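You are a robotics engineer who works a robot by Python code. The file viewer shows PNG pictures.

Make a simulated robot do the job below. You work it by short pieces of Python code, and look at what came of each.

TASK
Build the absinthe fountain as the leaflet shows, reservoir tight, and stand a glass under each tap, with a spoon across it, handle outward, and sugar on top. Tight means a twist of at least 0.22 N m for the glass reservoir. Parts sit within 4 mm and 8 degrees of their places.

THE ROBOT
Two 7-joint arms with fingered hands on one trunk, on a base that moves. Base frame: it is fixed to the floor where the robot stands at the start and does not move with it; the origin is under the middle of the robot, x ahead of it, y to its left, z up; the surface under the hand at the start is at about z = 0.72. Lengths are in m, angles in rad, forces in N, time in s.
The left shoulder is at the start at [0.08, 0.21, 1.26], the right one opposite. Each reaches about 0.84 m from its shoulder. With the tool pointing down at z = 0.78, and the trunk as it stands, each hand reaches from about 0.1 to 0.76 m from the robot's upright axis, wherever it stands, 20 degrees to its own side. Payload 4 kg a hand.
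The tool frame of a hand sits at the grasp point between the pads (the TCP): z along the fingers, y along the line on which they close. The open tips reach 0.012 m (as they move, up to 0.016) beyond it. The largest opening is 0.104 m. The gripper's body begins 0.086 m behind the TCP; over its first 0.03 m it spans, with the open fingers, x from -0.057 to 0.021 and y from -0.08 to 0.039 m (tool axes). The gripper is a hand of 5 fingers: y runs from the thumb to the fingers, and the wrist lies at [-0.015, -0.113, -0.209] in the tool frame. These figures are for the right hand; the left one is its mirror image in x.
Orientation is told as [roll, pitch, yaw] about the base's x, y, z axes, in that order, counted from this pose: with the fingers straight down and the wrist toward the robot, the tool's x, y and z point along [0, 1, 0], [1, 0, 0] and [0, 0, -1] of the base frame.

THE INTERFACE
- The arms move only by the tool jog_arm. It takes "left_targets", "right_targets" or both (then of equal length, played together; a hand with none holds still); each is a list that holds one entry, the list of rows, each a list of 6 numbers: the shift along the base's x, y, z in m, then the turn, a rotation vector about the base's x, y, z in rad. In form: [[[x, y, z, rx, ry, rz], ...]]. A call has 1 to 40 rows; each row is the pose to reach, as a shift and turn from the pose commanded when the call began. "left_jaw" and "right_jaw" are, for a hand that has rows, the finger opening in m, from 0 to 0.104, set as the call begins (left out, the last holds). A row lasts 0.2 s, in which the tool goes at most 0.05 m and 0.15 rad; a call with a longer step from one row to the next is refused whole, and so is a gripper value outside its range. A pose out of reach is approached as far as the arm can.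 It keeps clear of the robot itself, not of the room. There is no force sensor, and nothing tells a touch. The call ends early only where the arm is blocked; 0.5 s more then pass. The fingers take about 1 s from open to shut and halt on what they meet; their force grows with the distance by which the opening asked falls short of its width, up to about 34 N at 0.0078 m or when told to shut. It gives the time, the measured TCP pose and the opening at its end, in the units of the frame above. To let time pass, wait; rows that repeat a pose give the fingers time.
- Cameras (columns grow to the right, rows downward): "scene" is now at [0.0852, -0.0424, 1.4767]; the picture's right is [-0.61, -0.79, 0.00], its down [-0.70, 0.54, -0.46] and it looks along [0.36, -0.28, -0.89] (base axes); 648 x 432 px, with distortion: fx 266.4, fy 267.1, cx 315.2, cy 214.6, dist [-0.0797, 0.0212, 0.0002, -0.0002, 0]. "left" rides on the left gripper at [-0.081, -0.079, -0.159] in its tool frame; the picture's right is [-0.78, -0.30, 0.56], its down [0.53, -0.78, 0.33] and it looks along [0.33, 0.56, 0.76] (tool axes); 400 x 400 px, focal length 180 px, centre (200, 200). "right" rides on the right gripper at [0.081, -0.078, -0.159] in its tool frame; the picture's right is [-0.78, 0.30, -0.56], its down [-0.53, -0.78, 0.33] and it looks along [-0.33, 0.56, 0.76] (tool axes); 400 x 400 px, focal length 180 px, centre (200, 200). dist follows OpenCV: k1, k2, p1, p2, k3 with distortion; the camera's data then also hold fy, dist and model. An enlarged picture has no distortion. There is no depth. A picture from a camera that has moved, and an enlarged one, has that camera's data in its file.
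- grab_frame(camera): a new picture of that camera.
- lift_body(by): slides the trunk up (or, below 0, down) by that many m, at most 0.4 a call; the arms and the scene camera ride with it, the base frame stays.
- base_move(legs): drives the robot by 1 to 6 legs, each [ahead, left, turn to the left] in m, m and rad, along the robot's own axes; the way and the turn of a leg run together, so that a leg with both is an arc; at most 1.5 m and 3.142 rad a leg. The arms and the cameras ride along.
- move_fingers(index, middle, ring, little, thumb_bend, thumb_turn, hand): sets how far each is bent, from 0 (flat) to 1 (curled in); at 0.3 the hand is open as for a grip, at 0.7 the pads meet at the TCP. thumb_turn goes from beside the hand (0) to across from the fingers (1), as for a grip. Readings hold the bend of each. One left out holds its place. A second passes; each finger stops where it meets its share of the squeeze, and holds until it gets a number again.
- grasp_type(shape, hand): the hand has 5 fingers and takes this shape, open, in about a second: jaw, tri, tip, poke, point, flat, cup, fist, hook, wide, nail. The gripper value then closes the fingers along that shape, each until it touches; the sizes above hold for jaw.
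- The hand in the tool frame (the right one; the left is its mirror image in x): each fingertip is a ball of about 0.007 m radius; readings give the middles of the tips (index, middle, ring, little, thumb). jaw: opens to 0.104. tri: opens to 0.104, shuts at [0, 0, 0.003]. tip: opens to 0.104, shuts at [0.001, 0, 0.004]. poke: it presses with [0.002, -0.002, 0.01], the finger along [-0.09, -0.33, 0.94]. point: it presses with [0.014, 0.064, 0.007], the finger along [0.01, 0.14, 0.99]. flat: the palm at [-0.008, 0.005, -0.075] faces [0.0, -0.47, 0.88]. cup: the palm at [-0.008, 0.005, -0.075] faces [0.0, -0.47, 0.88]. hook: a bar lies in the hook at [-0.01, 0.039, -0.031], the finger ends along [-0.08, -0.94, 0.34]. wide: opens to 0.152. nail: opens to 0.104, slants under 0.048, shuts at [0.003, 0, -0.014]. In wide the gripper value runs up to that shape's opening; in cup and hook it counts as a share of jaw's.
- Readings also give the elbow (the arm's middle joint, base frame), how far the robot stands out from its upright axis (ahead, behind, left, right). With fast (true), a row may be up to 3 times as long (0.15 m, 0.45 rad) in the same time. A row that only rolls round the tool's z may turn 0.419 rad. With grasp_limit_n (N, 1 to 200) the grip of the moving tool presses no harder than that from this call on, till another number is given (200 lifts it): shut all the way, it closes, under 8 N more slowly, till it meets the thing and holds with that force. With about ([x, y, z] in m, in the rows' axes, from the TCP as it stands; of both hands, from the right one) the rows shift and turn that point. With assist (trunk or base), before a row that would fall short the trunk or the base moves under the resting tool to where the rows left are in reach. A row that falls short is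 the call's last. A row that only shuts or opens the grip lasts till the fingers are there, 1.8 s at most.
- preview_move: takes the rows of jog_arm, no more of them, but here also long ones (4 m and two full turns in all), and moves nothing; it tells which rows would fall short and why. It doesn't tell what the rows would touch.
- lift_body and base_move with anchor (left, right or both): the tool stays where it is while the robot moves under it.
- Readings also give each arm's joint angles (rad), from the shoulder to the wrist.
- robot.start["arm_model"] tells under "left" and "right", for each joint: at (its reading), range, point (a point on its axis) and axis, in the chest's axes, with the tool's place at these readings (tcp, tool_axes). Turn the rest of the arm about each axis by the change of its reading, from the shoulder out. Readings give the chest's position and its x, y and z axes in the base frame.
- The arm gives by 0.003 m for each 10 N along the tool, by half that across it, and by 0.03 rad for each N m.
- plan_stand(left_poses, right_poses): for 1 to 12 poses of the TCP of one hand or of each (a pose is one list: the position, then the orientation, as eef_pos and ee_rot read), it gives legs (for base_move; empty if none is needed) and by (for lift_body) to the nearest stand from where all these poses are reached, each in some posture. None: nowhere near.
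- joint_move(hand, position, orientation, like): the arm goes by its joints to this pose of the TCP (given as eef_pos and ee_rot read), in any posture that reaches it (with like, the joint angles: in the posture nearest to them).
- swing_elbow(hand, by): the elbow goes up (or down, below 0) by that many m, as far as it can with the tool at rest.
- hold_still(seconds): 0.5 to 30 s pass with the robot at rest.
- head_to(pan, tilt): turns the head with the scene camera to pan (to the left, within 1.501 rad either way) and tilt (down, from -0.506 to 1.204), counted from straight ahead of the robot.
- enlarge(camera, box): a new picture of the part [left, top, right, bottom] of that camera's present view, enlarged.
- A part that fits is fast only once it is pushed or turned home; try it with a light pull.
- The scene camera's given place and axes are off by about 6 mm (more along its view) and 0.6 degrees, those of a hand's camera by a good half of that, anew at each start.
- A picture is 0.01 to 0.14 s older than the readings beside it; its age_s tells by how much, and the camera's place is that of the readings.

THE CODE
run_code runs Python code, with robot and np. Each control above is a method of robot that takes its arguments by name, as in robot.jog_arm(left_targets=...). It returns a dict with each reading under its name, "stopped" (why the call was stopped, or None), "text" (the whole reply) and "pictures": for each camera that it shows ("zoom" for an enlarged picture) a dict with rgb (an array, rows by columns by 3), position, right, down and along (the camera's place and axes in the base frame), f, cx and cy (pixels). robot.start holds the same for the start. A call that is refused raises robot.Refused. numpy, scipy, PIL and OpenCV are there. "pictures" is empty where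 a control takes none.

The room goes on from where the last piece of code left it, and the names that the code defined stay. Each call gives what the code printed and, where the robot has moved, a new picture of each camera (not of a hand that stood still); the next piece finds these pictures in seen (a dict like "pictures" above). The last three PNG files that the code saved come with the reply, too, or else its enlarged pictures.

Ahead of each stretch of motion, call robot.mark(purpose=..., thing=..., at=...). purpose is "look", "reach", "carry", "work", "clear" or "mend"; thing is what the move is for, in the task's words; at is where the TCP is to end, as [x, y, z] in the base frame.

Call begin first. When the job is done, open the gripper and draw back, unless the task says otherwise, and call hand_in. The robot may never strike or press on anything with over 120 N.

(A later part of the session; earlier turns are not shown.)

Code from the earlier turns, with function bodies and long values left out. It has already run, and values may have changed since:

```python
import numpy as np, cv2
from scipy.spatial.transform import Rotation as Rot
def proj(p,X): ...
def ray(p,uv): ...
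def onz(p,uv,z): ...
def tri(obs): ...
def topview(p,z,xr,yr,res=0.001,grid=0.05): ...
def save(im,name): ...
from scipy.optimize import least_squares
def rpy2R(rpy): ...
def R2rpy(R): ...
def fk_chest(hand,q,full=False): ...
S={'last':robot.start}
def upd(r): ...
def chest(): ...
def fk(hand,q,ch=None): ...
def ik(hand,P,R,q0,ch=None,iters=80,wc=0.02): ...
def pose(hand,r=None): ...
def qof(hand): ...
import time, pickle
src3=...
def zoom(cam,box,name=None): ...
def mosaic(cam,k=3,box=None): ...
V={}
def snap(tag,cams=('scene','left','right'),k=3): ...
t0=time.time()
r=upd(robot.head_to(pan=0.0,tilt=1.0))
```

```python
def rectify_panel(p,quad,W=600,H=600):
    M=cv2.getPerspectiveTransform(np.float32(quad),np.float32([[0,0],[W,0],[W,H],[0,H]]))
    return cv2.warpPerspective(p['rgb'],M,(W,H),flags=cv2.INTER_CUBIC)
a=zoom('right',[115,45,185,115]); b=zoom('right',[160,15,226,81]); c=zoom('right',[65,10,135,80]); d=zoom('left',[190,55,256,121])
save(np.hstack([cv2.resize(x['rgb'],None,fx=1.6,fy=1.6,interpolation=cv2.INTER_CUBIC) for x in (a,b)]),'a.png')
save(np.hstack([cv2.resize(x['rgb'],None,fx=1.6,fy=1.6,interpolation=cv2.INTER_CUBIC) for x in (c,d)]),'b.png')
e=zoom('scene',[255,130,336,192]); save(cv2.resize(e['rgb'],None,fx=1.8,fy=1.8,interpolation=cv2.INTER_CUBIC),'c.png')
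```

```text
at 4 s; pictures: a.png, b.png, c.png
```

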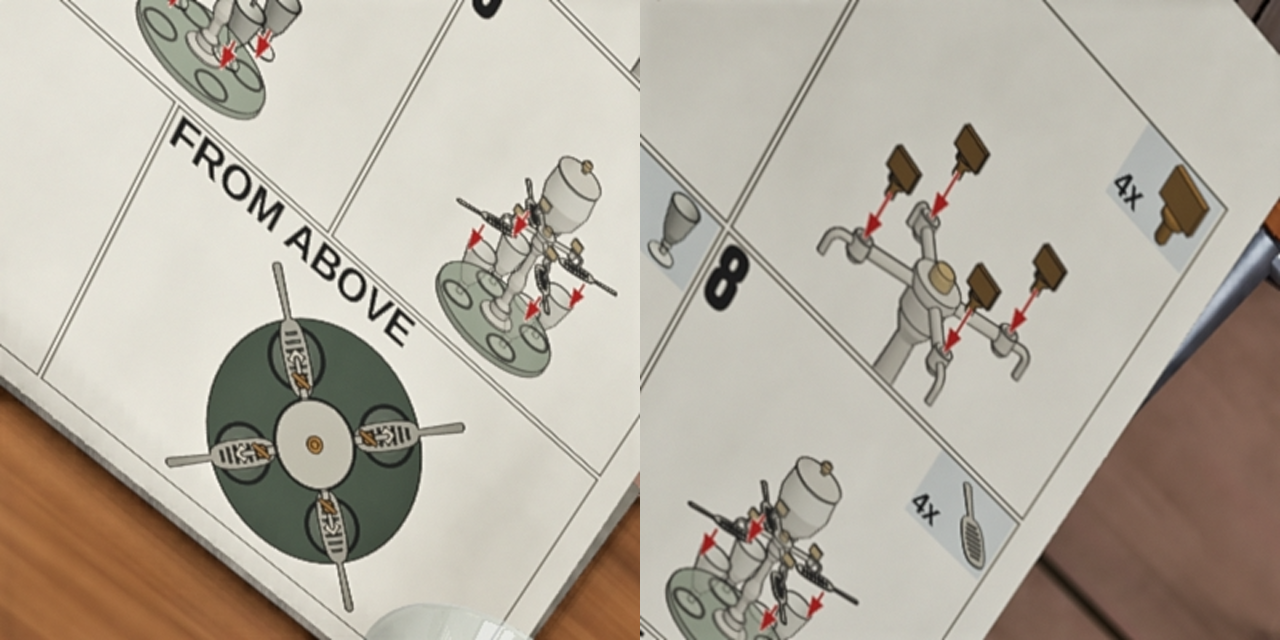

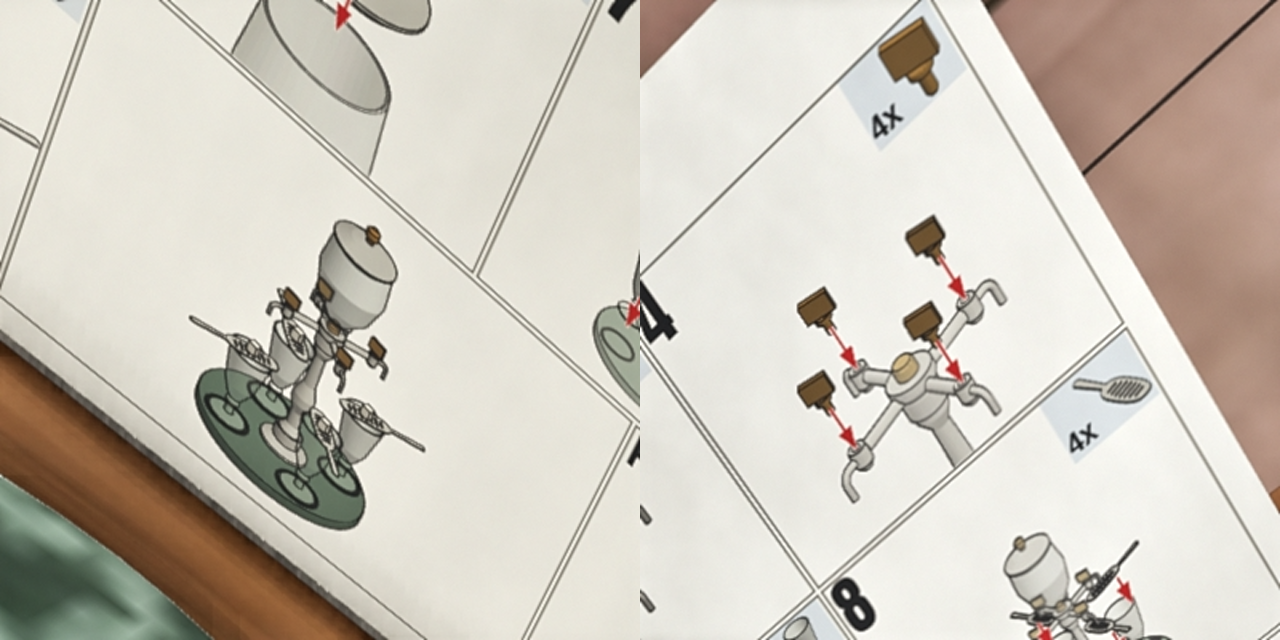

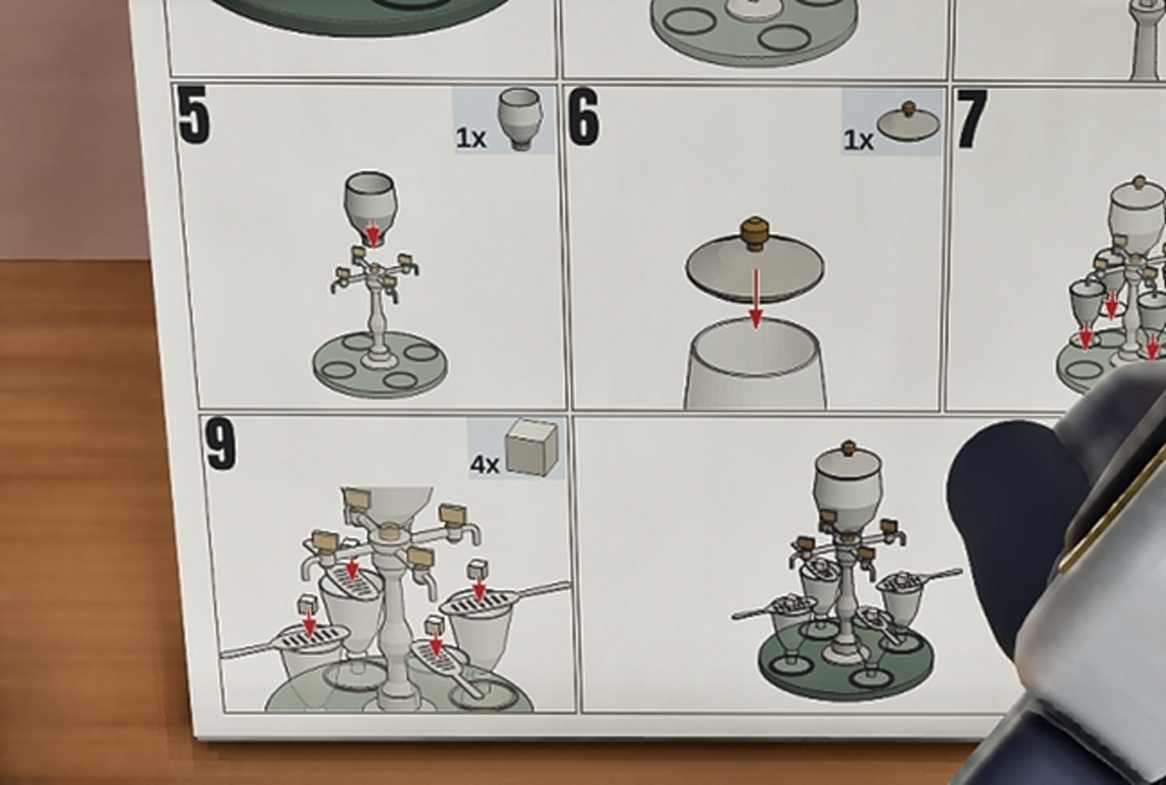

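```python
def camR(p): return np.stack([p['right'],p['down'],p['along']],1)
for h in('left','right'):
    for t in('s0','s1'):
        m=V[t+'_'+h]; P,R=pose(h,m['rd']); Rc=R.T@camR(m)
        print(h,t,R.T@(m['position']-P),Rot.from_matrix(Rc).as_rotvec())
        Pf,Rf,_=fk(h,m['rd'][h+'_joint angles'],(np.array(m['rd']['chest position']),np.array(m['rd']['chest axes']).T))
        print('   fk',Pf-P,Rot.from_matrix(Rf@R.T).as_rotvec())
for t in('s0','s1'):
    m=V[t+'_scene']; Rc=np.array(m['rd']['chest axes']).T
    print(Rc.T@(m['position']-m['rd']['chest position']),Rot.from_matrix(Rc.T@camR(m)).as_euler('ZYX'),Rot.from_matrix(camR(m)).as_euler('ZYX'))
print(S['last']['left_ee_rot'],S['last']['left_eef_pos'],V['s1_left']['position'],V['s1_left']['right'])
g=robot.grab_frame(camera='left'); print(g.keys()); print({k:v for k,v in g['pictures']['left'].items() if k!='rgb'})
import importlib
for m in('torch','skimage','numba','matplotlib','trimesh','mujoco'):
    print(m,importlib.util.find_spec(m) is not None)
print(cv2.__version__)
```

```text
left s0 [-0.0809 -0.0791 -0.1572] [-0.6764 -0.6711 -2.506 ]
   fk [-0.0023  0.0005 -0.0003] [-0.0014 -0.0013 -0.0009]
left s1 [-0.0817 -0.0786 -0.1579] [-0.6771 -0.6712 -2.5084]
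   fk [-0.0021  0.0026  0.001 ] [0.0002 0.0005 0.0031]
right s0 [ 0.0798 -0.0804 -0.1585] [-0.67    0.6735  2.5091]
   fk [-0.0024 -0.0001  0.0005] [ 0.0011 -0.0035 -0.003 ]
right s1 [ 0.0814 -0.0788 -0.1584] [-0.6761  0.6694  2.5064]
   fk [-0.0017  0.0027  0.0013] [-0.0018  0.0005 -0.0013]
[ 0.083  -0.0405  0.2172] [-2.2318 -0.     -2.6592] [-2.2318 -0.0003 -2.6611]
[ 0.1033 -0.0005  0.2219] [-1.5716 -0.     -2.5723] [-2.0058  0.001  -2.574 ]
[0.002, 0.002, -0.437] [0.2858, -0.3854, 1.0295] [ 0.1801 -0.4266  1.1874] [-0.5951 -0.5774 -0.5589]
dict_keys(['stopped', 'text', 'taken', 'pictures'])
{'position': array([ 0.1801, -0.4266,  1.1874]), 'right': array([-0.5951, -0.5774, -0.5589]), 'down': array([-0.4797,  0.8132, -0.3293]), 'along': array([ 0.6447,  0.0723, -0.761 ]), 'f': 179.8, 'cx': 200.0, 'cy': 200.0, 'age_s': 0.101}
torch False
skimage False
numba False
matplotlib False
trimesh False
mujoco True
4.12.0
at 4 s; pictures: none, as the robot has not moved
```

```python
src4=r'''
TH=-0.43
U=np.array([np.cos(TH),np.sin(TH),0]); Vv=np.array([-np.sin(TH),np.cos(TH),0]); Z=np.array([0,0,1.])
def rect(p,o,ex,ey,w,h,res,border=0):
    I,J=np.meshgrid(np.arange(int(w/res)),np.arange(int(h/res)))
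    P=o+I[...,None]*res*ex+J[...,None]*res*ey
    uv=proj(p,P).astype(np.float32)
    ok=((P-p['position'])@p['along'])>0.02
    im=cv2.remap(p['rgb'],uv[...,0],uv[...,1],cv2.INTER_CUBIC); im[~ok]=0
    return im
def rays(p,uv):
    uv=np.atleast_2d(uv)
    d=((uv[:,0]-p['cx'])/p['f'])[:,None]*p['right']+((uv[:,1]-p['cy'])/p['f'])[:,None]*p['down']+p['along']
    return d/np.linalg.norm(d,axis=1,keepdims=True)
def adj(p,e):
    q=dict(p); R=camR(p); q['position']=p['position']+R@e[:3]; R=R@Rot.from_rotvec(e[3:6]).as_matrix()
    q['right'],q['down'],q['along']=R.T; return q
def camR(p): return np.stack([p['right'],p['down'],p['along']],1)
def gray(im):
    g=cv2.cvtColor(im,cv2.COLOR_RGB2GRAY).astype(np.float32)
    return cv2.GaussianBlur(g,(0,0),1.2)-cv2.GaussianBlur(g,(0,0),10)
def match_plane(pa,pb,pl,search=40,half=22,thr=0.8,n=150):
    o,ex,ey,w,h,res,mask=pl
    A=rect(pa,o,ex,ey,w,h,res);B=rect(pb,o,ex,ey,w,h,res); ga,gb=gray(A),gray(B)
    m=mask.copy()&(A.sum(2)>0)&(B.sum(2)>0)
    m=cv2.erode(m.astype(np.uint8),np.ones((2*half+1,)*2,np.uint8),borderValue=0)
    c=cv2.goodFeaturesToTrack(ga,n,0.01,half*0.8,mask=m,blockSize=15)
    if c is None: return None
    a=[];b=[]
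    for x,y in c[:,0].astype(int):
        T=ga[y-half:y+half+1,x-half:x+half+1]
        x0,y0=max(0,x-half-search),max(0,y-half-search)
        W=gb[y0:y+half+search+1,x0:x+half+search+1]
        s=cv2.matchTemplate(W,T,cv2.TM_CCOEFF_NORMED); j,i=np.unravel_index(s.argmax(),s.shape)
        if s[j,i]<thr or j in(0,s.shape[0]-1) or i in(0,s.shape[1]-1): continue
        dx=0.5*(s[j,i-1]-s[j,i+1])/(s[j,i-1]-2*s[j,i]+s[j,i+1]); dy=0.5*(s[j-1,i]-s[j+1,i])/(s[j-1,i]-2*s[j,i]+s[j+1,i])
        a.append([x,y]); b.append([x0+i+half+dx,y0+j+half+dy])
    if len(a)<8: return None
    a=np.float32(a);b=np.float32(b)
    H,inl=cv2.findHomography(a,b,cv2.RANSAC,1.5)
    if H is None or inl.sum()<8: return None
    inl=inl[:,0]>0
    f=lambda p,q: proj(p,o+q[:,:1]*res*ex+q[:,1:]*res*ey)
    return f(pa,a[inl]),f(pb,b[inl])
'''
open('cal.py','w').write(src4); exec(src4)
sc=V['s1_scene'];l1=V['s1_left'];r1=V['s1_right'];l0=V['s0_left'];r0=V['s0_right']
BL,e1=tri([(l0,(886,458)),(r0,(490,424)),(l1,(513,651)),(r1,(49,24))]);TL,e2=tri([(l0,(791,35)),(r0,(749,190)),(l1,(307,461))])
TR,e3=tri([(r0,(1016,604)),(l1,(643,114)),(r1,(692,82))])
print(BL,e1,TL,e2,TR,e3)
ex=(TR-TL)/np.linalg.norm(TR-TL); ey=BL-TL; ey-=ex*(ey@ex); Hh=np.linalg.norm(ey); ey/=Hh; Ww=np.linalg.norm(TR-TL); print(Ww,Hh,ex,ey)
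res=0.0006
def mkleaf(TL,ex,ey):
    o=TL-0.03*ex-0.03*ey; w,h=Ww+0.06,Hh+0.06
    mask=np.zeros((int(h/res),int(w/res)),bool); k=int(0.03/res); mask[k:-k,k:-k]=1
    return (o,ex,ey,w,h,res,mask)
def mkmarble(C):
    o=C+0.19*U+0.19*Vv; n=int(0.38/res); I,J=np.meshgrid(np.arange(n),np.arange(n)); rr=np.hypot(I*res-0.19,J*res-0.19)
    return (o,-Vv,-U,0.38,0.38,res,(rr<0.15)&(rr>0.045))
PL={'leaf':mkleaf(TL,ex,ey),'marble':mkmarble(np.array([0.36,-0.345,0.74]))}
names=list(V)
save(np.vstack([np.hstack([cv2.resize(rect(V[n],*PL[k][:6]),(330,300)) for n in names]) for k in PL]),'a.png')
MT=[]
for i,a in enumerate(names):
    for b in names[i+1:]:
        for k in PL:
            m=match_plane(V[a],V[b],PL[k],search=55,thr=0.7)
            if m: MT.append((a,b,k,m[0],m[1])); print(a,b,k,len(m[0]),end='; ')
```

```text
[ 0.6339 -0.2697  0.7214] [0.0042 0.0044 0.0061 0.0022] [ 0.7682 -0.3326  0.9826] [0.003  0.0037 0.0041] [ 0.5924 -0.7142  0.9812] [0.0024 0.004  0.002 ]
0.42016342029692993 0.3003388996205412 [-0.4184 -0.9083 -0.0033] [-0.4473  0.2092 -0.8696]
s0_scene s0_left leaf 65; s0_scene s0_left marble 31; s0_scene s0_right leaf 78; s0_scene s0_right marble 123; s0_scene s1_scene leaf 119; s0_scene s1_scene marble 32; s0_scene s1_left leaf 117; s0_scene s1_left marble 70; s0_scene s1_right leaf 85; s0_scene s1_right marble 55; s0_left s0_right leaf 61; s0_left s0_right marble 38; s0_left s1_scene leaf 60; s0_left s1_scene marble 13; s0_left s1_left leaf 32; s0_left s1_left marble 15; s0_left s1_right leaf 19; s0_right s1_scene leaf 82; s0_right s1_scene marble 39; s0_right s1_left leaf 68; s0_right s1_left marble 113; s0_right s1_right leaf 14; s0_right s1_right marble 64; s1_scene s1_left leaf 93; s1_scene s1_left marble 30; s1_scene s1_right leaf 51; s1_scene s1_right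 marble 21; s1_left s1_right leaf 82; s1_left s1_right marble 78;
at 4 s; pictures: a.png
```

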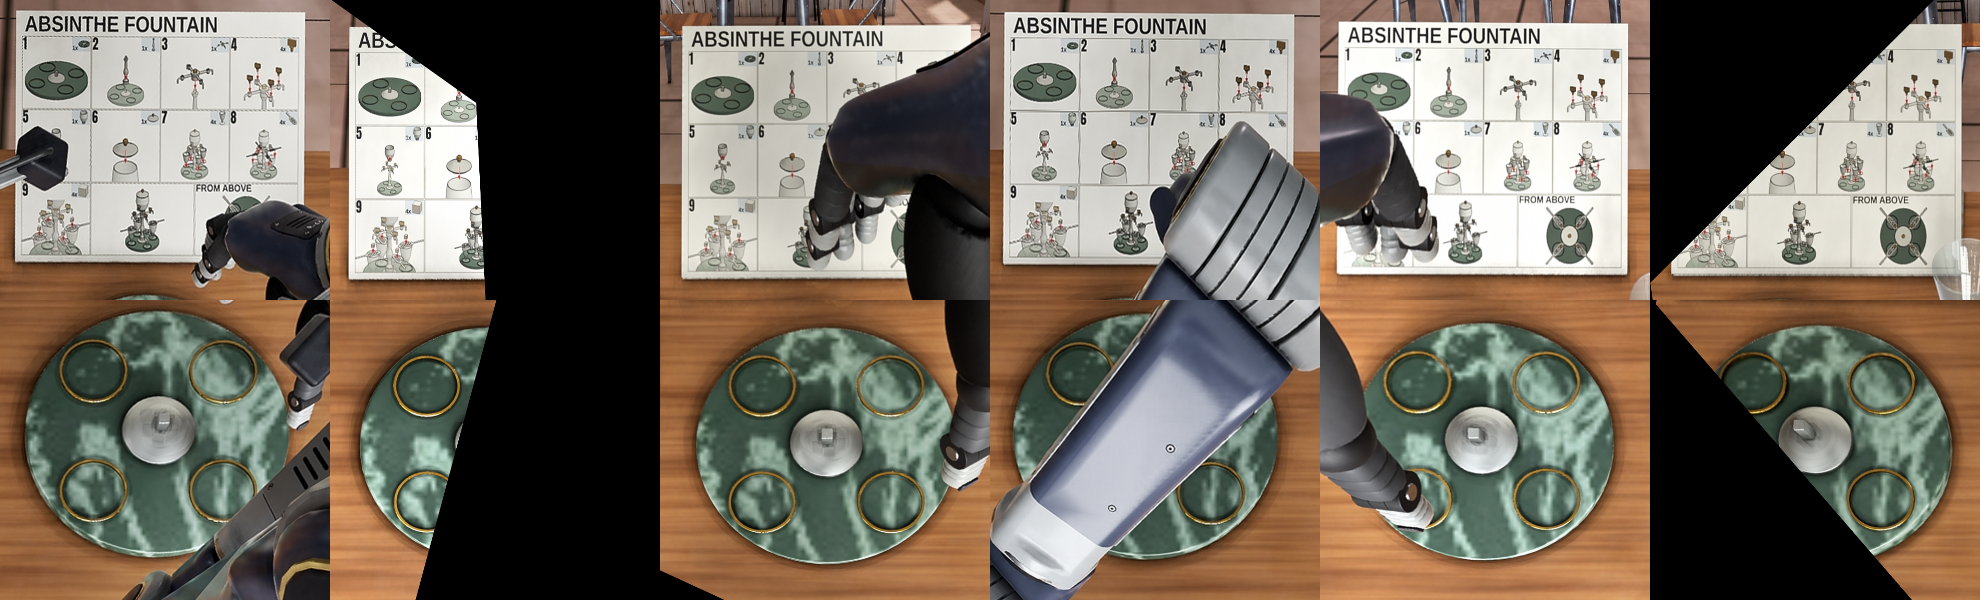

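```python
src5=r'''
CAMS=['scene','left','right']
MOUNT={c:np.zeros(6) for c in CAMS}; PER={}
def C(p):
    """picture with calibrated camera"""
    if isinstance(p,str): return adj(V[p],MOUNT[V[p]['cam']]+PER.get(p,0))
    return adj(p,MOUNT[p['cam']])
def bundle(MT,pp=0.0004,pr=0.0006,extra=None,sig=0.0004):
    names=sorted({m[0] for m in MT}|{m[1] for m in MT}); nn=len(names)
    n0=np.cross(ex,ey)
    def unpack(x):
        M={c:x[6*i:6*i+6] for i,c in enumerate(CAMS)}; Pp={n:x[18+6*i:24+6*i] for i,n in enumerate(names)}
        y=x[18+6*nn:]; n=n0+y[0]*ex+y[1]*ey; n=n/np.linalg.norm(n)
        pl={'leaf':(n,n@((TL+BL)/2+ex*0.2)+y[2]),'marble':(Z,0.74+y[3]),'table':(Z,0.72+y[4])}
        return M,Pp,pl
    def fun(x,raw=False):
        M,Pp,pl=unpack(x); cs={n:adj(V[n],M[V[n]['cam']]+Pp[n]) for n in names}; out=[]
        for a,b,k,ua,ub in MT:
            n,d=pl[k]; ca,cb=cs[a],cs[b]; da=rays(ca,ua); X=ca['position']+da*((d-n@ca['position'])/(da@n))[:,None]
            db=rays(cb,ub); Y=cb['position']+db*((d-n@cb['position'])/(db@n))[:,None]
            e=(X-Y)
            out.append(e if raw else (e/sig*min(1,np.sqrt(15/len(ua)))).ravel())
        if raw: return out
        for c in CAMS:
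            s=1 if c=='scene' else 0.55
            out.append(M[c]/(s*np.array([.004,.004,.008,.008,.008,.008])))
        for n in names: out.append(Pp[n]/np.array([pp]*3+[pr]*3))
        out.append(x[18+6*nn:]/np.array([.05,.05,.02,.02,.02]))
        if extra: out.append(extra(cs,M,pl))
        return np.concatenate(out)
    x0=np.zeros(18+6*nn+5)
    for i,c in enumerate(CAMS): x0[6*i:6*i+6]=MOUNT[c]
    s=least_squares(fun,x0,loss='soft_l1',f_scale=2,x_scale=0.003)
    M,Pp,pl=unpack(s.x); sd=np.sqrt(np.diag(np.linalg.inv(s.jac.T@s.jac)))
    rms=[np.sqrt((e**2).sum(1).mean()) for e in fun(s.x,True)]
    print('cost',s.cost,'median rms mm',1e3*np.median(rms),'max',1e3*np.max(rms))
    for i,c in enumerate(CAMS): print(c,M[c]*1e3,'sd',np.round(sd[6*i:6*i+6]*1e3,1))
    print('per-picture max',np.abs(np.array(list(Pp.values()))).max(0)*1e3); print(pl, sd[-5:])
    return M,Pp,pl,rms
'''
open('ba.py','w').write(src5); exec(src5)
M,Pp,pl,rms=bundle(MT,pp=1e-5,pr=1e-5); print(np.round(np.array(rms)*1e3,2))
M,Pp,pl,rms=bundle(MT,pp=0.001,pr=0.002); print(np.round(np.array(rms)*1e3,2)); print({k:v*1e3 for k,v in Pp.items()})
```

```text
cost 266.2143643021353 median rms mm 0.3165094288855344 max 0.8425037307944281
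scene [ 4.8746 -0.3695  3.9703 -9.0778 11.9566 -8.2915] sd [0.6 1.2 1.8 0.9 0.7 0.7]
left [ 1.9553 -2.3425 -2.7558  6.4984  6.8509 -8.257 ] sd [0.8 0.7 2.  0.8 0.4 0.7]
right [ 1.044   3.6065  1.3035  9.792   9.7491 -3.4458] sd [1.3 0.4 1.8 0.7 0.7 0.6]
per-picture max [0.0091 0.01   0.0023 0.0042 0.0046 0.0029]
{'leaf': (array([ 0.7907, -0.3605, -0.4948]), np.float64(0.24143594017057185)), 'marble': (array([0., 0., 1.]), np.float64(0.7357799460242384)), 'table': (array([0., 0., 1.]), np.float64(0.72))} [0.0011 0.0015 0.0015 0.0023 0.02  ]
[0.28 0.54 0.27 0.54 0.14 0.62 0.21 0.53 0.21 0.43 0.32 0.57 0.16 0.52 0.17 0.84 0.27 0.26 0.54 0.16 0.53 0.19 0.45 0.17 0.76 0.21 0.78 0.21 0.7 ]
cost 210.5916589809063 median rms mm 0.2321832854202173 max 0.8198919531223022
scene [  3.3099  -0.2699   5.3129 -10.4517  11.4442  -7.2907] sd [1.7 1.7 2.6 2.  2.3 2.7]
left [-0.6007 -0.4886 -4.109   3.1494  6.8763 -5.84  ] sd [1.6 1.6 2.7 2.3 2.1 2.5]
right [-1.4312  1.7333 -1.7304  8.5087  7.6407 -1.844 ] sd [1.7 1.5 2.7 2.3 2.1 2.4]
per-picture max [1.127  0.2842 0.4123 1.2712 1.1683 0.8916]
{'leaf': (array([ 0.7887, -0.3594, -0.4987]), np.float64(0.22782303669502474)), 'marble': (array([0., 0., 1.]), np.float64(0.7417057042949201)), 'table': (array([0., 0., 1.]), np.float64(0.72))} [0.0027 0.0021 0.0042 0.0034 0.02  ]
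[0.23 0.5  0.21 0.48 0.11 0.6  0.16 0.5  0.15 0.41 0.17 0.54 0.13 0.45 0.15 0.82 0.19 0.14 0.52 0.12 0.41 0.1  0.44 0.16 0.69 0.14 0.72 0.09 0.6 ]
{'s0_left': array([ 0.3028, -0.2842, -0.4123,  1.1798,  0.9363, -0.1352]), 's0_right': array([ 0.748 ,  0.1067,  0.1051,  0.0524,  1.1683, -0.2431]), 's0_scene': array([ 0.6438, -0.0874, -0.0081, -0.2834,  0.5856, -0.1846]), 's1_left': array([-0.4321,  0.1818,  0.2127, -0.5233,  0.2081, -0.8916]), 's1_right': array([-1.127 ,  0.2281, -0.1935,  1.2712,  0.0706, -0.1303]), 's1_scene': array([-0.4314,  0.0705,  0.087 , -0.2647,  0.0023, -0.2306])}
at 4 s; pictures: none, as the robot has not moved
```

```python
M,Pp,pl,rms=bundle(MT,pp=0.0003,pr=0.0005); MOUNT.update(M); PER.update(Pp)
src6=r'''
RT=np.stack([U,Vv,Z],1)
def T(X): return np.asarray(X)@RT      # base -> table axes (u,v,z)
def B(X): return np.asarray(X,float)@RT.T    # table -> base
def view(p,X,size,N=500,up=None):
    """virtual camera aimed at X (table axes), size m across, vertical upright"""
    X=B(X); d=X-p['position']; L=np.linalg.norm(d); d/=L
    up=Z if up is None else B(up)
    r=np.cross(d,up); r/=np.linalg.norm(r); dn=np.cross(d,r)
    q=dict(position=p['position'],right=r,down=dn,along=d,f=N*L/size,cx=N/2,cy=N/2)
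    I,J=np.meshgrid(np.arange(N),np.arange(N))
    P=p['position']+((I-N/2)/q['f'])[...,None]*r+((J-N/2)/q['f'])[...,None]*dn+d
    uv=proj(p,P).astype(np.float32)
    q['rgb']=cv2.remap(p['rgb'],uv[...,0],uv[...,1],cv2.INTER_CUBIC)
    return q
def look(cam,X,size,N=500,up=None):
    """fresh enlarged picture round X (table axes)"""
    g=robot.grab_frame(camera=cam)['pictures'][cam]; g['cam']=cam; c=C(g); H,W=g['rgb'].shape[:2]
    d=B(X)-c['position']; L=np.linalg.norm(d); d/=L; upv=Z if up is None else B(up)
    r=np.cross(d,upv); r/=np.linalg.norm(r); dn=np.cross(d,r)
    uv=proj(c,[B(X)+size/2*(a*r+b*dn) for a in(-1,1) for b in(-1,1)])
    lo=np.clip(uv.min(0),0,[W-12,H-12]); hi=np.clip(uv.max(0),lo+12,[W,H])
    raw=zoom(cam,[*lo,*hi]); q=view(C(raw),X,size,N,up); q['raw']=raw
    return q
def ticks(q,step=50):
    im=q['rgb'].copy(); N=im.shape[0]
    for i in range(0,N,step):
        for j in range(0,N,step): cv2.circle(im,(i,j),1,(0,255,255),-1)
        if i%100==0 and i: cv2.putText(im,str(i),(i-12,10),0,0.35,(255,255,0),1); cv2.putText(im,str(i),(0,i+4),0,0.35,(255,255,0),1)
    return im
def draw(q,lines,im=None,col=(255,0,0)):
    im=q['rgb'].copy() if im is None else im
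    for L in lines:
        uv=proj(q,B(np.atleast_2d(L)))
        if len(uv)==1: cv2.drawMarker(im,tuple(np.round(uv[0]).astype(int)),col,cv2.MARKER_CROSS,8,1)
        else: cv2.polylines(im,[np.round(uv*16).astype(np.int32)],False,col,1,cv2.LINE_AA,4)
    return im
def circ(c,r,n=48,R=np.eye(3)):
    a=np.linspace(0,2*np.pi,n+1); return np.asarray(c)+np.stack([r*np.cos(a),r*np.sin(a),0*a],1)@R.T
def Rz(a): return Rot.from_rotvec([0,0,a]).as_matrix()
def box(c,sz,R=np.eye(3)):
    s=np.array(sz)/2; sq=np.array([[1,1],[1,-1],[-1,-1],[-1,1],[1,1]])
    top=np.c_[sq*s[:2],np.full(5,s[2])]; bot=top*[1,1,-1]
    return [np.asarray(c)+L@R.T for L in [top,bot]+[np.array([top[i],bot[i]]) for i in range(4)]]
def triT(obs):
    X,r=tri(obs); return T(X),r*1e3
def row(ims,name='a.png'): save(np.hstack(ims),name)
def onzT(q,uv,z): return T(onz(q,uv,z))
'''
open('meas.py','w').write(src6); exec(src6)
colX=onzT(C('s1_scene'),(330+211,350+275),0.725); print(colX)
qs=[view(C(n),colX+[0,0,0.09],0.26,600) for n in('s0_scene','s0_right','s0_left')]
row([ticks(q) for q in qs],'a.png')
q4=look('scene',colX+[0,0,0.09],0.24,700); q5=look('scene',colX+[0,0,0.2],0.09,700,up=[1,0,0])
row([ticks(q4),ticks(q5)],'b.png')
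```

```text
cost 217.21914738583553 median rms mm 0.2246255953958457 max 0.8206862215955711
scene [ 4.0794 -0.0164  4.1506 -9.8067 11.5031 -8.6394] sd [1.  1.4 2.  1.3 1.3 1.6]
left [ 0.3092 -1.9037 -3.412   3.4732  7.2225 -7.6435] sd [1.3 1.3 2.2 1.3 1.1 1.6]
right [-0.3027  2.7923 -0.0229  9.6227  8.6211 -3.1063] sd [1.4 1.1 2.2 1.3 1.2 1.4]
per-picture max [0.2375 0.1654 0.1581 0.2794 0.4894 0.3406]
{'leaf': (array([ 0.7895, -0.3591, -0.4978]), np.float64(0.23434897455322137)), 'marble': (array([0., 0., 1.]), np.float64(0.7379320151995383)), 'table': (array([0., 0., 1.]), np.float64(0.72))} [0.0019 0.0018 0.0029 0.0027 0.02  ]
[0.676  0.3947 0.725 ]
at 4 s; pictures: a.png, b.png
```

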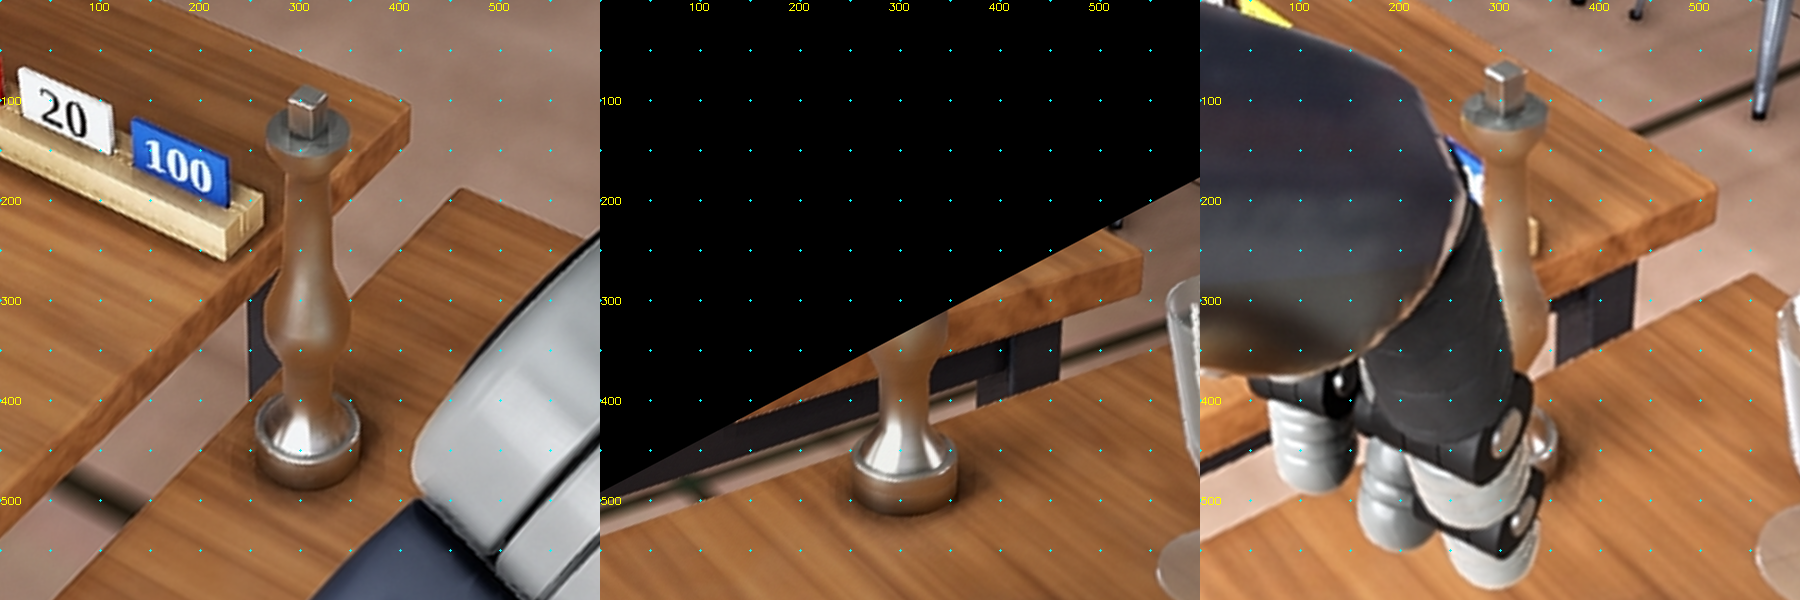

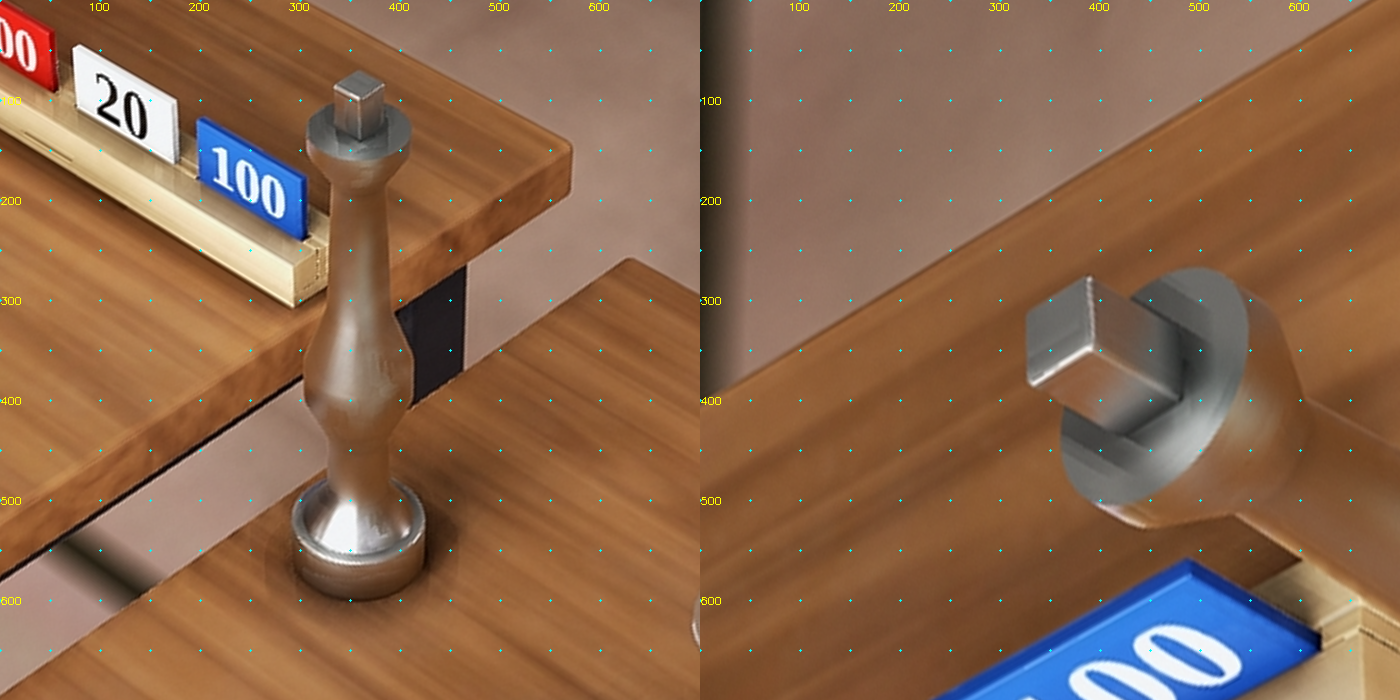

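```python
top,e=triT([(qs[0],(307.5,96)),(qs[2],(304,69)),(q4,(359,82))]); print('peg top',top,e)
sh,e=triT([(qs[0],(307,132)),(qs[2],(304,109)),(q4,(359,131))]); print('shoulder',sh,e)
ft,e=triT([(qs[0],(308,431)),(qs[1],(305,457)),(q4,(358,521))]); print('foot top',ft,e)
cs=[onzT(q5,uv,top[2]) for uv in[(389,276),(326,315),(329,388),(392,347)]]; print(np.array(cs)); 
for i in range(4): d=cs[(i+1)%4]-cs[i]; print(np.linalg.norm(d),np.degrees(np.arctan2(d[1],d[0])))
def prof(q,ax,uv):
    """height and radius of a silhouette point of a vertical body with axis ax (table axes)"""
    d=T(ray(q,uv)); o=T(q['position']); t=((ax[:2]-o[:2])@d[:2])/(d[:2]@d[:2]); P=o+t*d
    return P[2],np.linalg.norm(P[:2]-ax[:2])
for uv in [(412,131),(386,195),(390,290),(413,360),(413,395),(390,450),(426,522),(425,552)]: print(uv,np.round(prof(q4,top,uv),4))
pegX=np.array([0.478,-0.163,0.76])
qp=[view(C(n),pegX,0.11,450) for n in('s0_scene','s0_right','s1_left','s1_right')]; row([ticks(q) for q in qp],'a.png')
hubX=onzT(C('s1_left'),(1035,310),0.745); print(hubX)
qh=[look(c,hubX,0.27,700) for c in('left','right')]; row([ticks(q) for q in qh],'b.png')
keyX=onzT(C('s1_scene'),(330+1215,350+470),0.75); print(keyX)
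qk=[look(c,keyX,0.24,700) for c in('scene','right')]; row([ticks(q) for q in qk],'c.png')
```

```text
peg top [0.6749 0.3901 0.9292] [0.1351 0.3103 0.441 ]
shoulder [0.6741 0.3894 0.9116] [0.3989 0.4143 0.6356]
foot top [0.6744 0.3889 0.7388] [0.788  0.5083 0.4654]
[[0.6798 0.3835 0.9292]
 [0.6795 0.3949 0.9292]
 [0.6677 0.3943 0.9292]
 [0.6684 0.383  0.9292]]
0.011355684705399898 91.53873918668721
0.011873291667030437 -177.24101223298757
0.011285153507026208 -86.48332540598014
0.011482438884846976 2.4149711718385607
(412, 131) [0.9106 0.0174]
(386, 195) [0.8847 0.0093]
(390, 290) [0.8448 0.0109]
(413, 360) [0.8143 0.0191]
(413, 395) [0.7985 0.0193]
(390, 450) [0.7727 0.0115]
(426, 522) [0.7386 0.0247]
(425, 552) [0.7238 0.0246]
[ 0.6589 -0.5703  0.745 ]
[ 0.4223 -0.6842  0.75  ]
at 4 s; pictures: a.png, b.png, c.png
```

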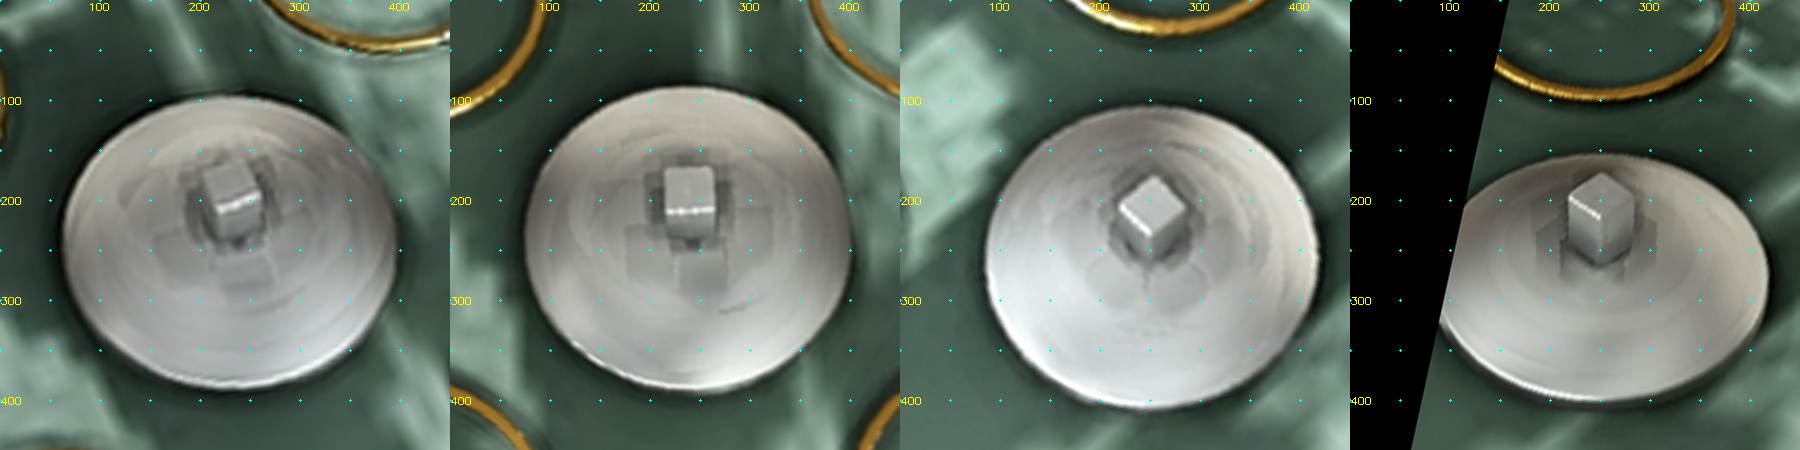

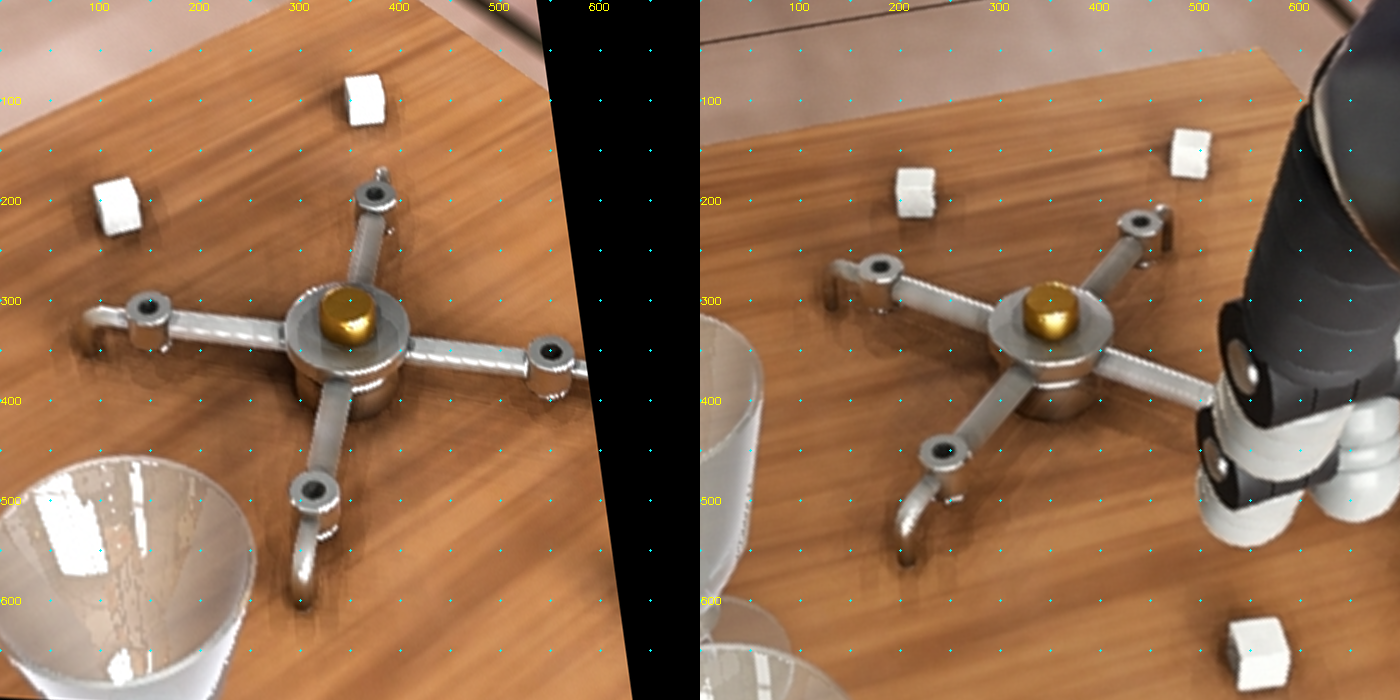

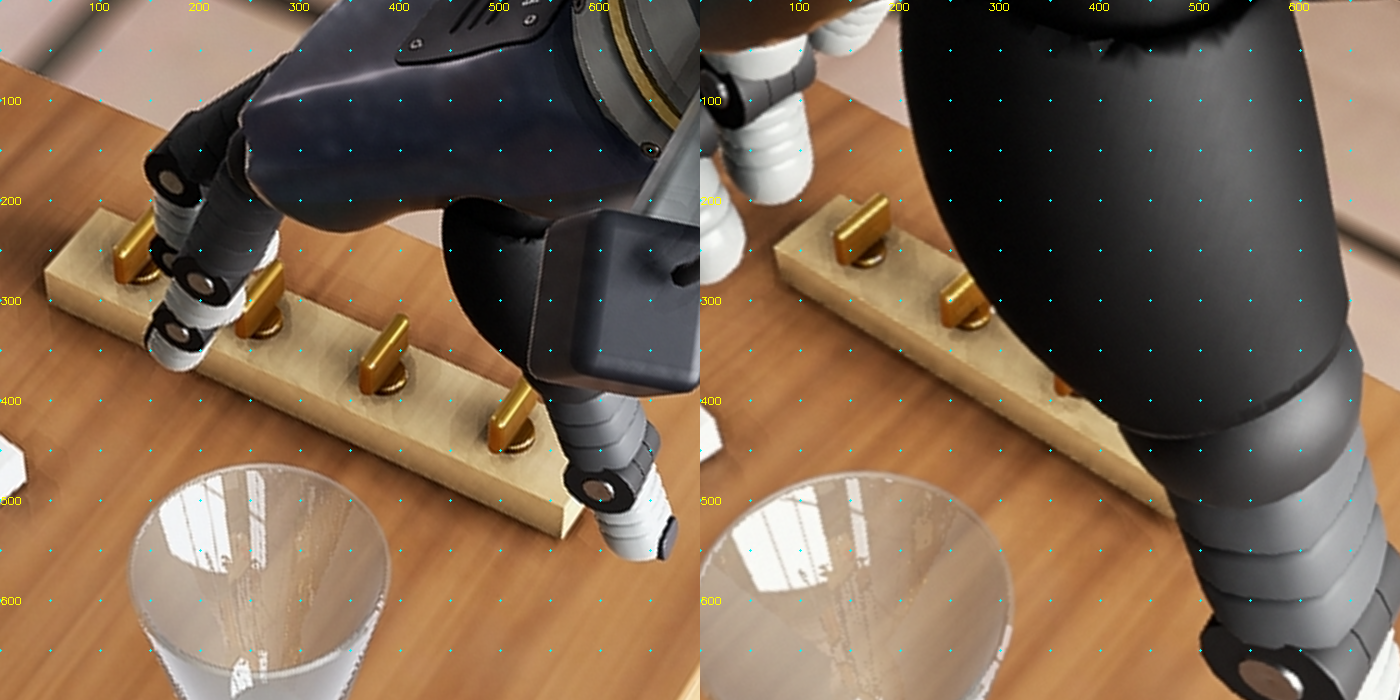

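```python
peg,e=triT([(qp[0],(231.5,182)),(qp[1],(239,188)),(qp[2],(252,206)),(qp[3],(251,195))]); print('peg top',peg,e)
print('peg foot',prof(qp[3],peg,(283,243)))
for q,L in [(qp[1],[(216,167),(263,167),(263,210),(214,211)]),(qp[2],[(254,176),(287,208),(251,236),(219,206)])]:
    cs=[onzT(q,uv,peg[2]) for uv in L]
    print([(round(np.linalg.norm(cs[(i+1)%4]-cs[i]),4),round(np.degrees(np.arctan2(*(cs[(i+1)%4]-cs[i])[[1,0]])),1)) for i in range(4)])
st,e=triT([(qh[0],(347.5,305)),(qh[1],(351,298))]); print('stud top',st,e)
ht,e=triT([(qh[0],(347,331)),(qh[1],(350.5,324))]); print('hub top',ht,e, prof(qh[0],ht,(409,331)),prof(qh[0],ht,(375,305)))
for a,b in [((148,306),(181,267)),((375,194),(441,222)),((314,490),(243,451))]:
    s,e=triT([(qh[0],a),(qh[1],b)]); print('socket',s,e,np.linalg.norm((s-st)[:2]),np.degrees(np.arctan2(*(s-st)[[1,0]])))
print('spout',triT([(qh[0],(302,600)),(qh[1],(208,559))]))
# rings
def ringfit(p,c0,z):
    im=rect(p,B([c0[0]+0.06,c0[1]+0.06,z]),-Vv,-U,0.12,0.12,0.0003).astype(int)
    m=(im[...,0]-im[...,2]>45)&(im[...,0]>im[...,1]); J,I=np.nonzero(m)
    P=np.c_[c0[0]+0.06-J*0.0003,c0[1]+0.06-I*0.0003]; P=P[np.abs(np.linalg.norm(P-c0[:2],axis=1)-0.037)<0.008]
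    s=least_squares(lambda x:np.linalg.norm(P-x[:2],axis=1)-x[2],[*c0[:2],0.037],loss='soft_l1',f_scale=0.001); return s.x
RG=[]
for a in (45,135,225,315):
    c0=peg+0.105*np.array([np.cos(np.radians(a)),np.sin(np.radians(a)),0]); f=[ringfit(C(n),c0,0.739) for n in('s0_scene','s0_right')]; print(a,f); RG.append(np.mean(f,0))
RG=np.array(RG); cen=RG[:,:2].mean(0); print(cen,np.linalg.norm(RG[:,:2]-cen,axis=1),np.degrees(np.arctan2(*(RG[:,:2]-cen).T[::-1])))
resX=onzT(C('s1_scene'),(330+348,350+490),0.735); print(resX)
qr=[view(C(n),resX+[0,0,0.06],0.2,600) for n in('s1_scene','s0_left','s1_left')]; row([ticks(q) for q in qr],'a.png')
g1=onzT(C('s1_scene'),(330+935,350+470),0.722)
qg=[view(C(n),g1+[0,0,0.06],0.16,600) for n in('s1_scene','s0_right','s1_right')]; row([ticks(q) for q in qg],'b.png')
lidX=onzT(C('s1_scene'),(330+175,350+505),0.73); print(g1,lidX)
ql=[look('scene',lidX+[0,0,0.01],0.16,600),view(C('s0_scene'),lidX+[0,0,0.01],0.16,600),look('left',lidX+[0,0,0.01],0.16,600)]; row([ticks(q) for q in ql],'c.png')
```

```text
peg top [ 0.4833 -0.1668  0.7695] [0.2121 0.2694 0.1912 0.1862]
peg foot (np.float64(0.7528409427906894), np.float64(0.00790185414619595))
[(np.float64(0.0114), np.float64(-92.0)), (np.float64(0.0114), np.float64(177.5)), (np.float64(0.0117), np.float64(89.3)), (np.float64(0.0116), np.float64(-4.2))]
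[(np.float64(0.0117), np.float64(-89.6)), (np.float64(0.0114), np.float64(178.5)), (np.float64(0.011), np.float64(91.9)), (np.float64(0.0117), np.float64(1.7))]
stud top [ 0.6613 -0.5712  0.7681] [0.4892 0.4892]
hub top [ 0.6603 -0.5704  0.7558] [0.9783 0.9783] (np.float64(0.7557758196059703), np.float64(0.023310937394050907)) (np.float64(0.7689061804113677), np.float64(0.010194152893998576))
socket [ 0.7206 -0.5192  0.7528] [0.0638 0.0638] 0.07897564680716986 41.24634501466461
socket [ 0.7154 -0.6292  0.7532] [0.262 0.262] 0.0792989106576533 -46.94414466937475
socket [ 0.6085 -0.5138  0.7544] [0.1657 0.1657] 0.07797485037097354 132.58115765842757
spout (array([ 0.5923, -0.4951,  0.7222]), array([0.0326, 0.0326]))
45 [array([ 0.5581, -0.0922,  0.0374]), array([ 0.558 , -0.0918,  0.0374])]
135 [array([ 0.4093, -0.0927,  0.0374]), array([ 0.4093, -0.0926,  0.0374])]
225 [array([ 0.4101, -0.2414,  0.0373]), array([ 0.4099, -0.2413,  0.0373])]
315 [array([ 0.5586, -0.2408,  0.0374]), array([ 0.5586, -0.2406,  0.0374])]
[ 0.484  -0.1667] [0.1052 0.1052 0.1051 0.1051] [  45.2229  135.2557 -134.7433  -44.7671]
[0.4059 0.172  0.735 ]
[ 0.4338 -0.4151  0.722 ] [0.3921 0.3385 0.73  ]
at 4 s; pictures: a.png, b.png, c.png
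```

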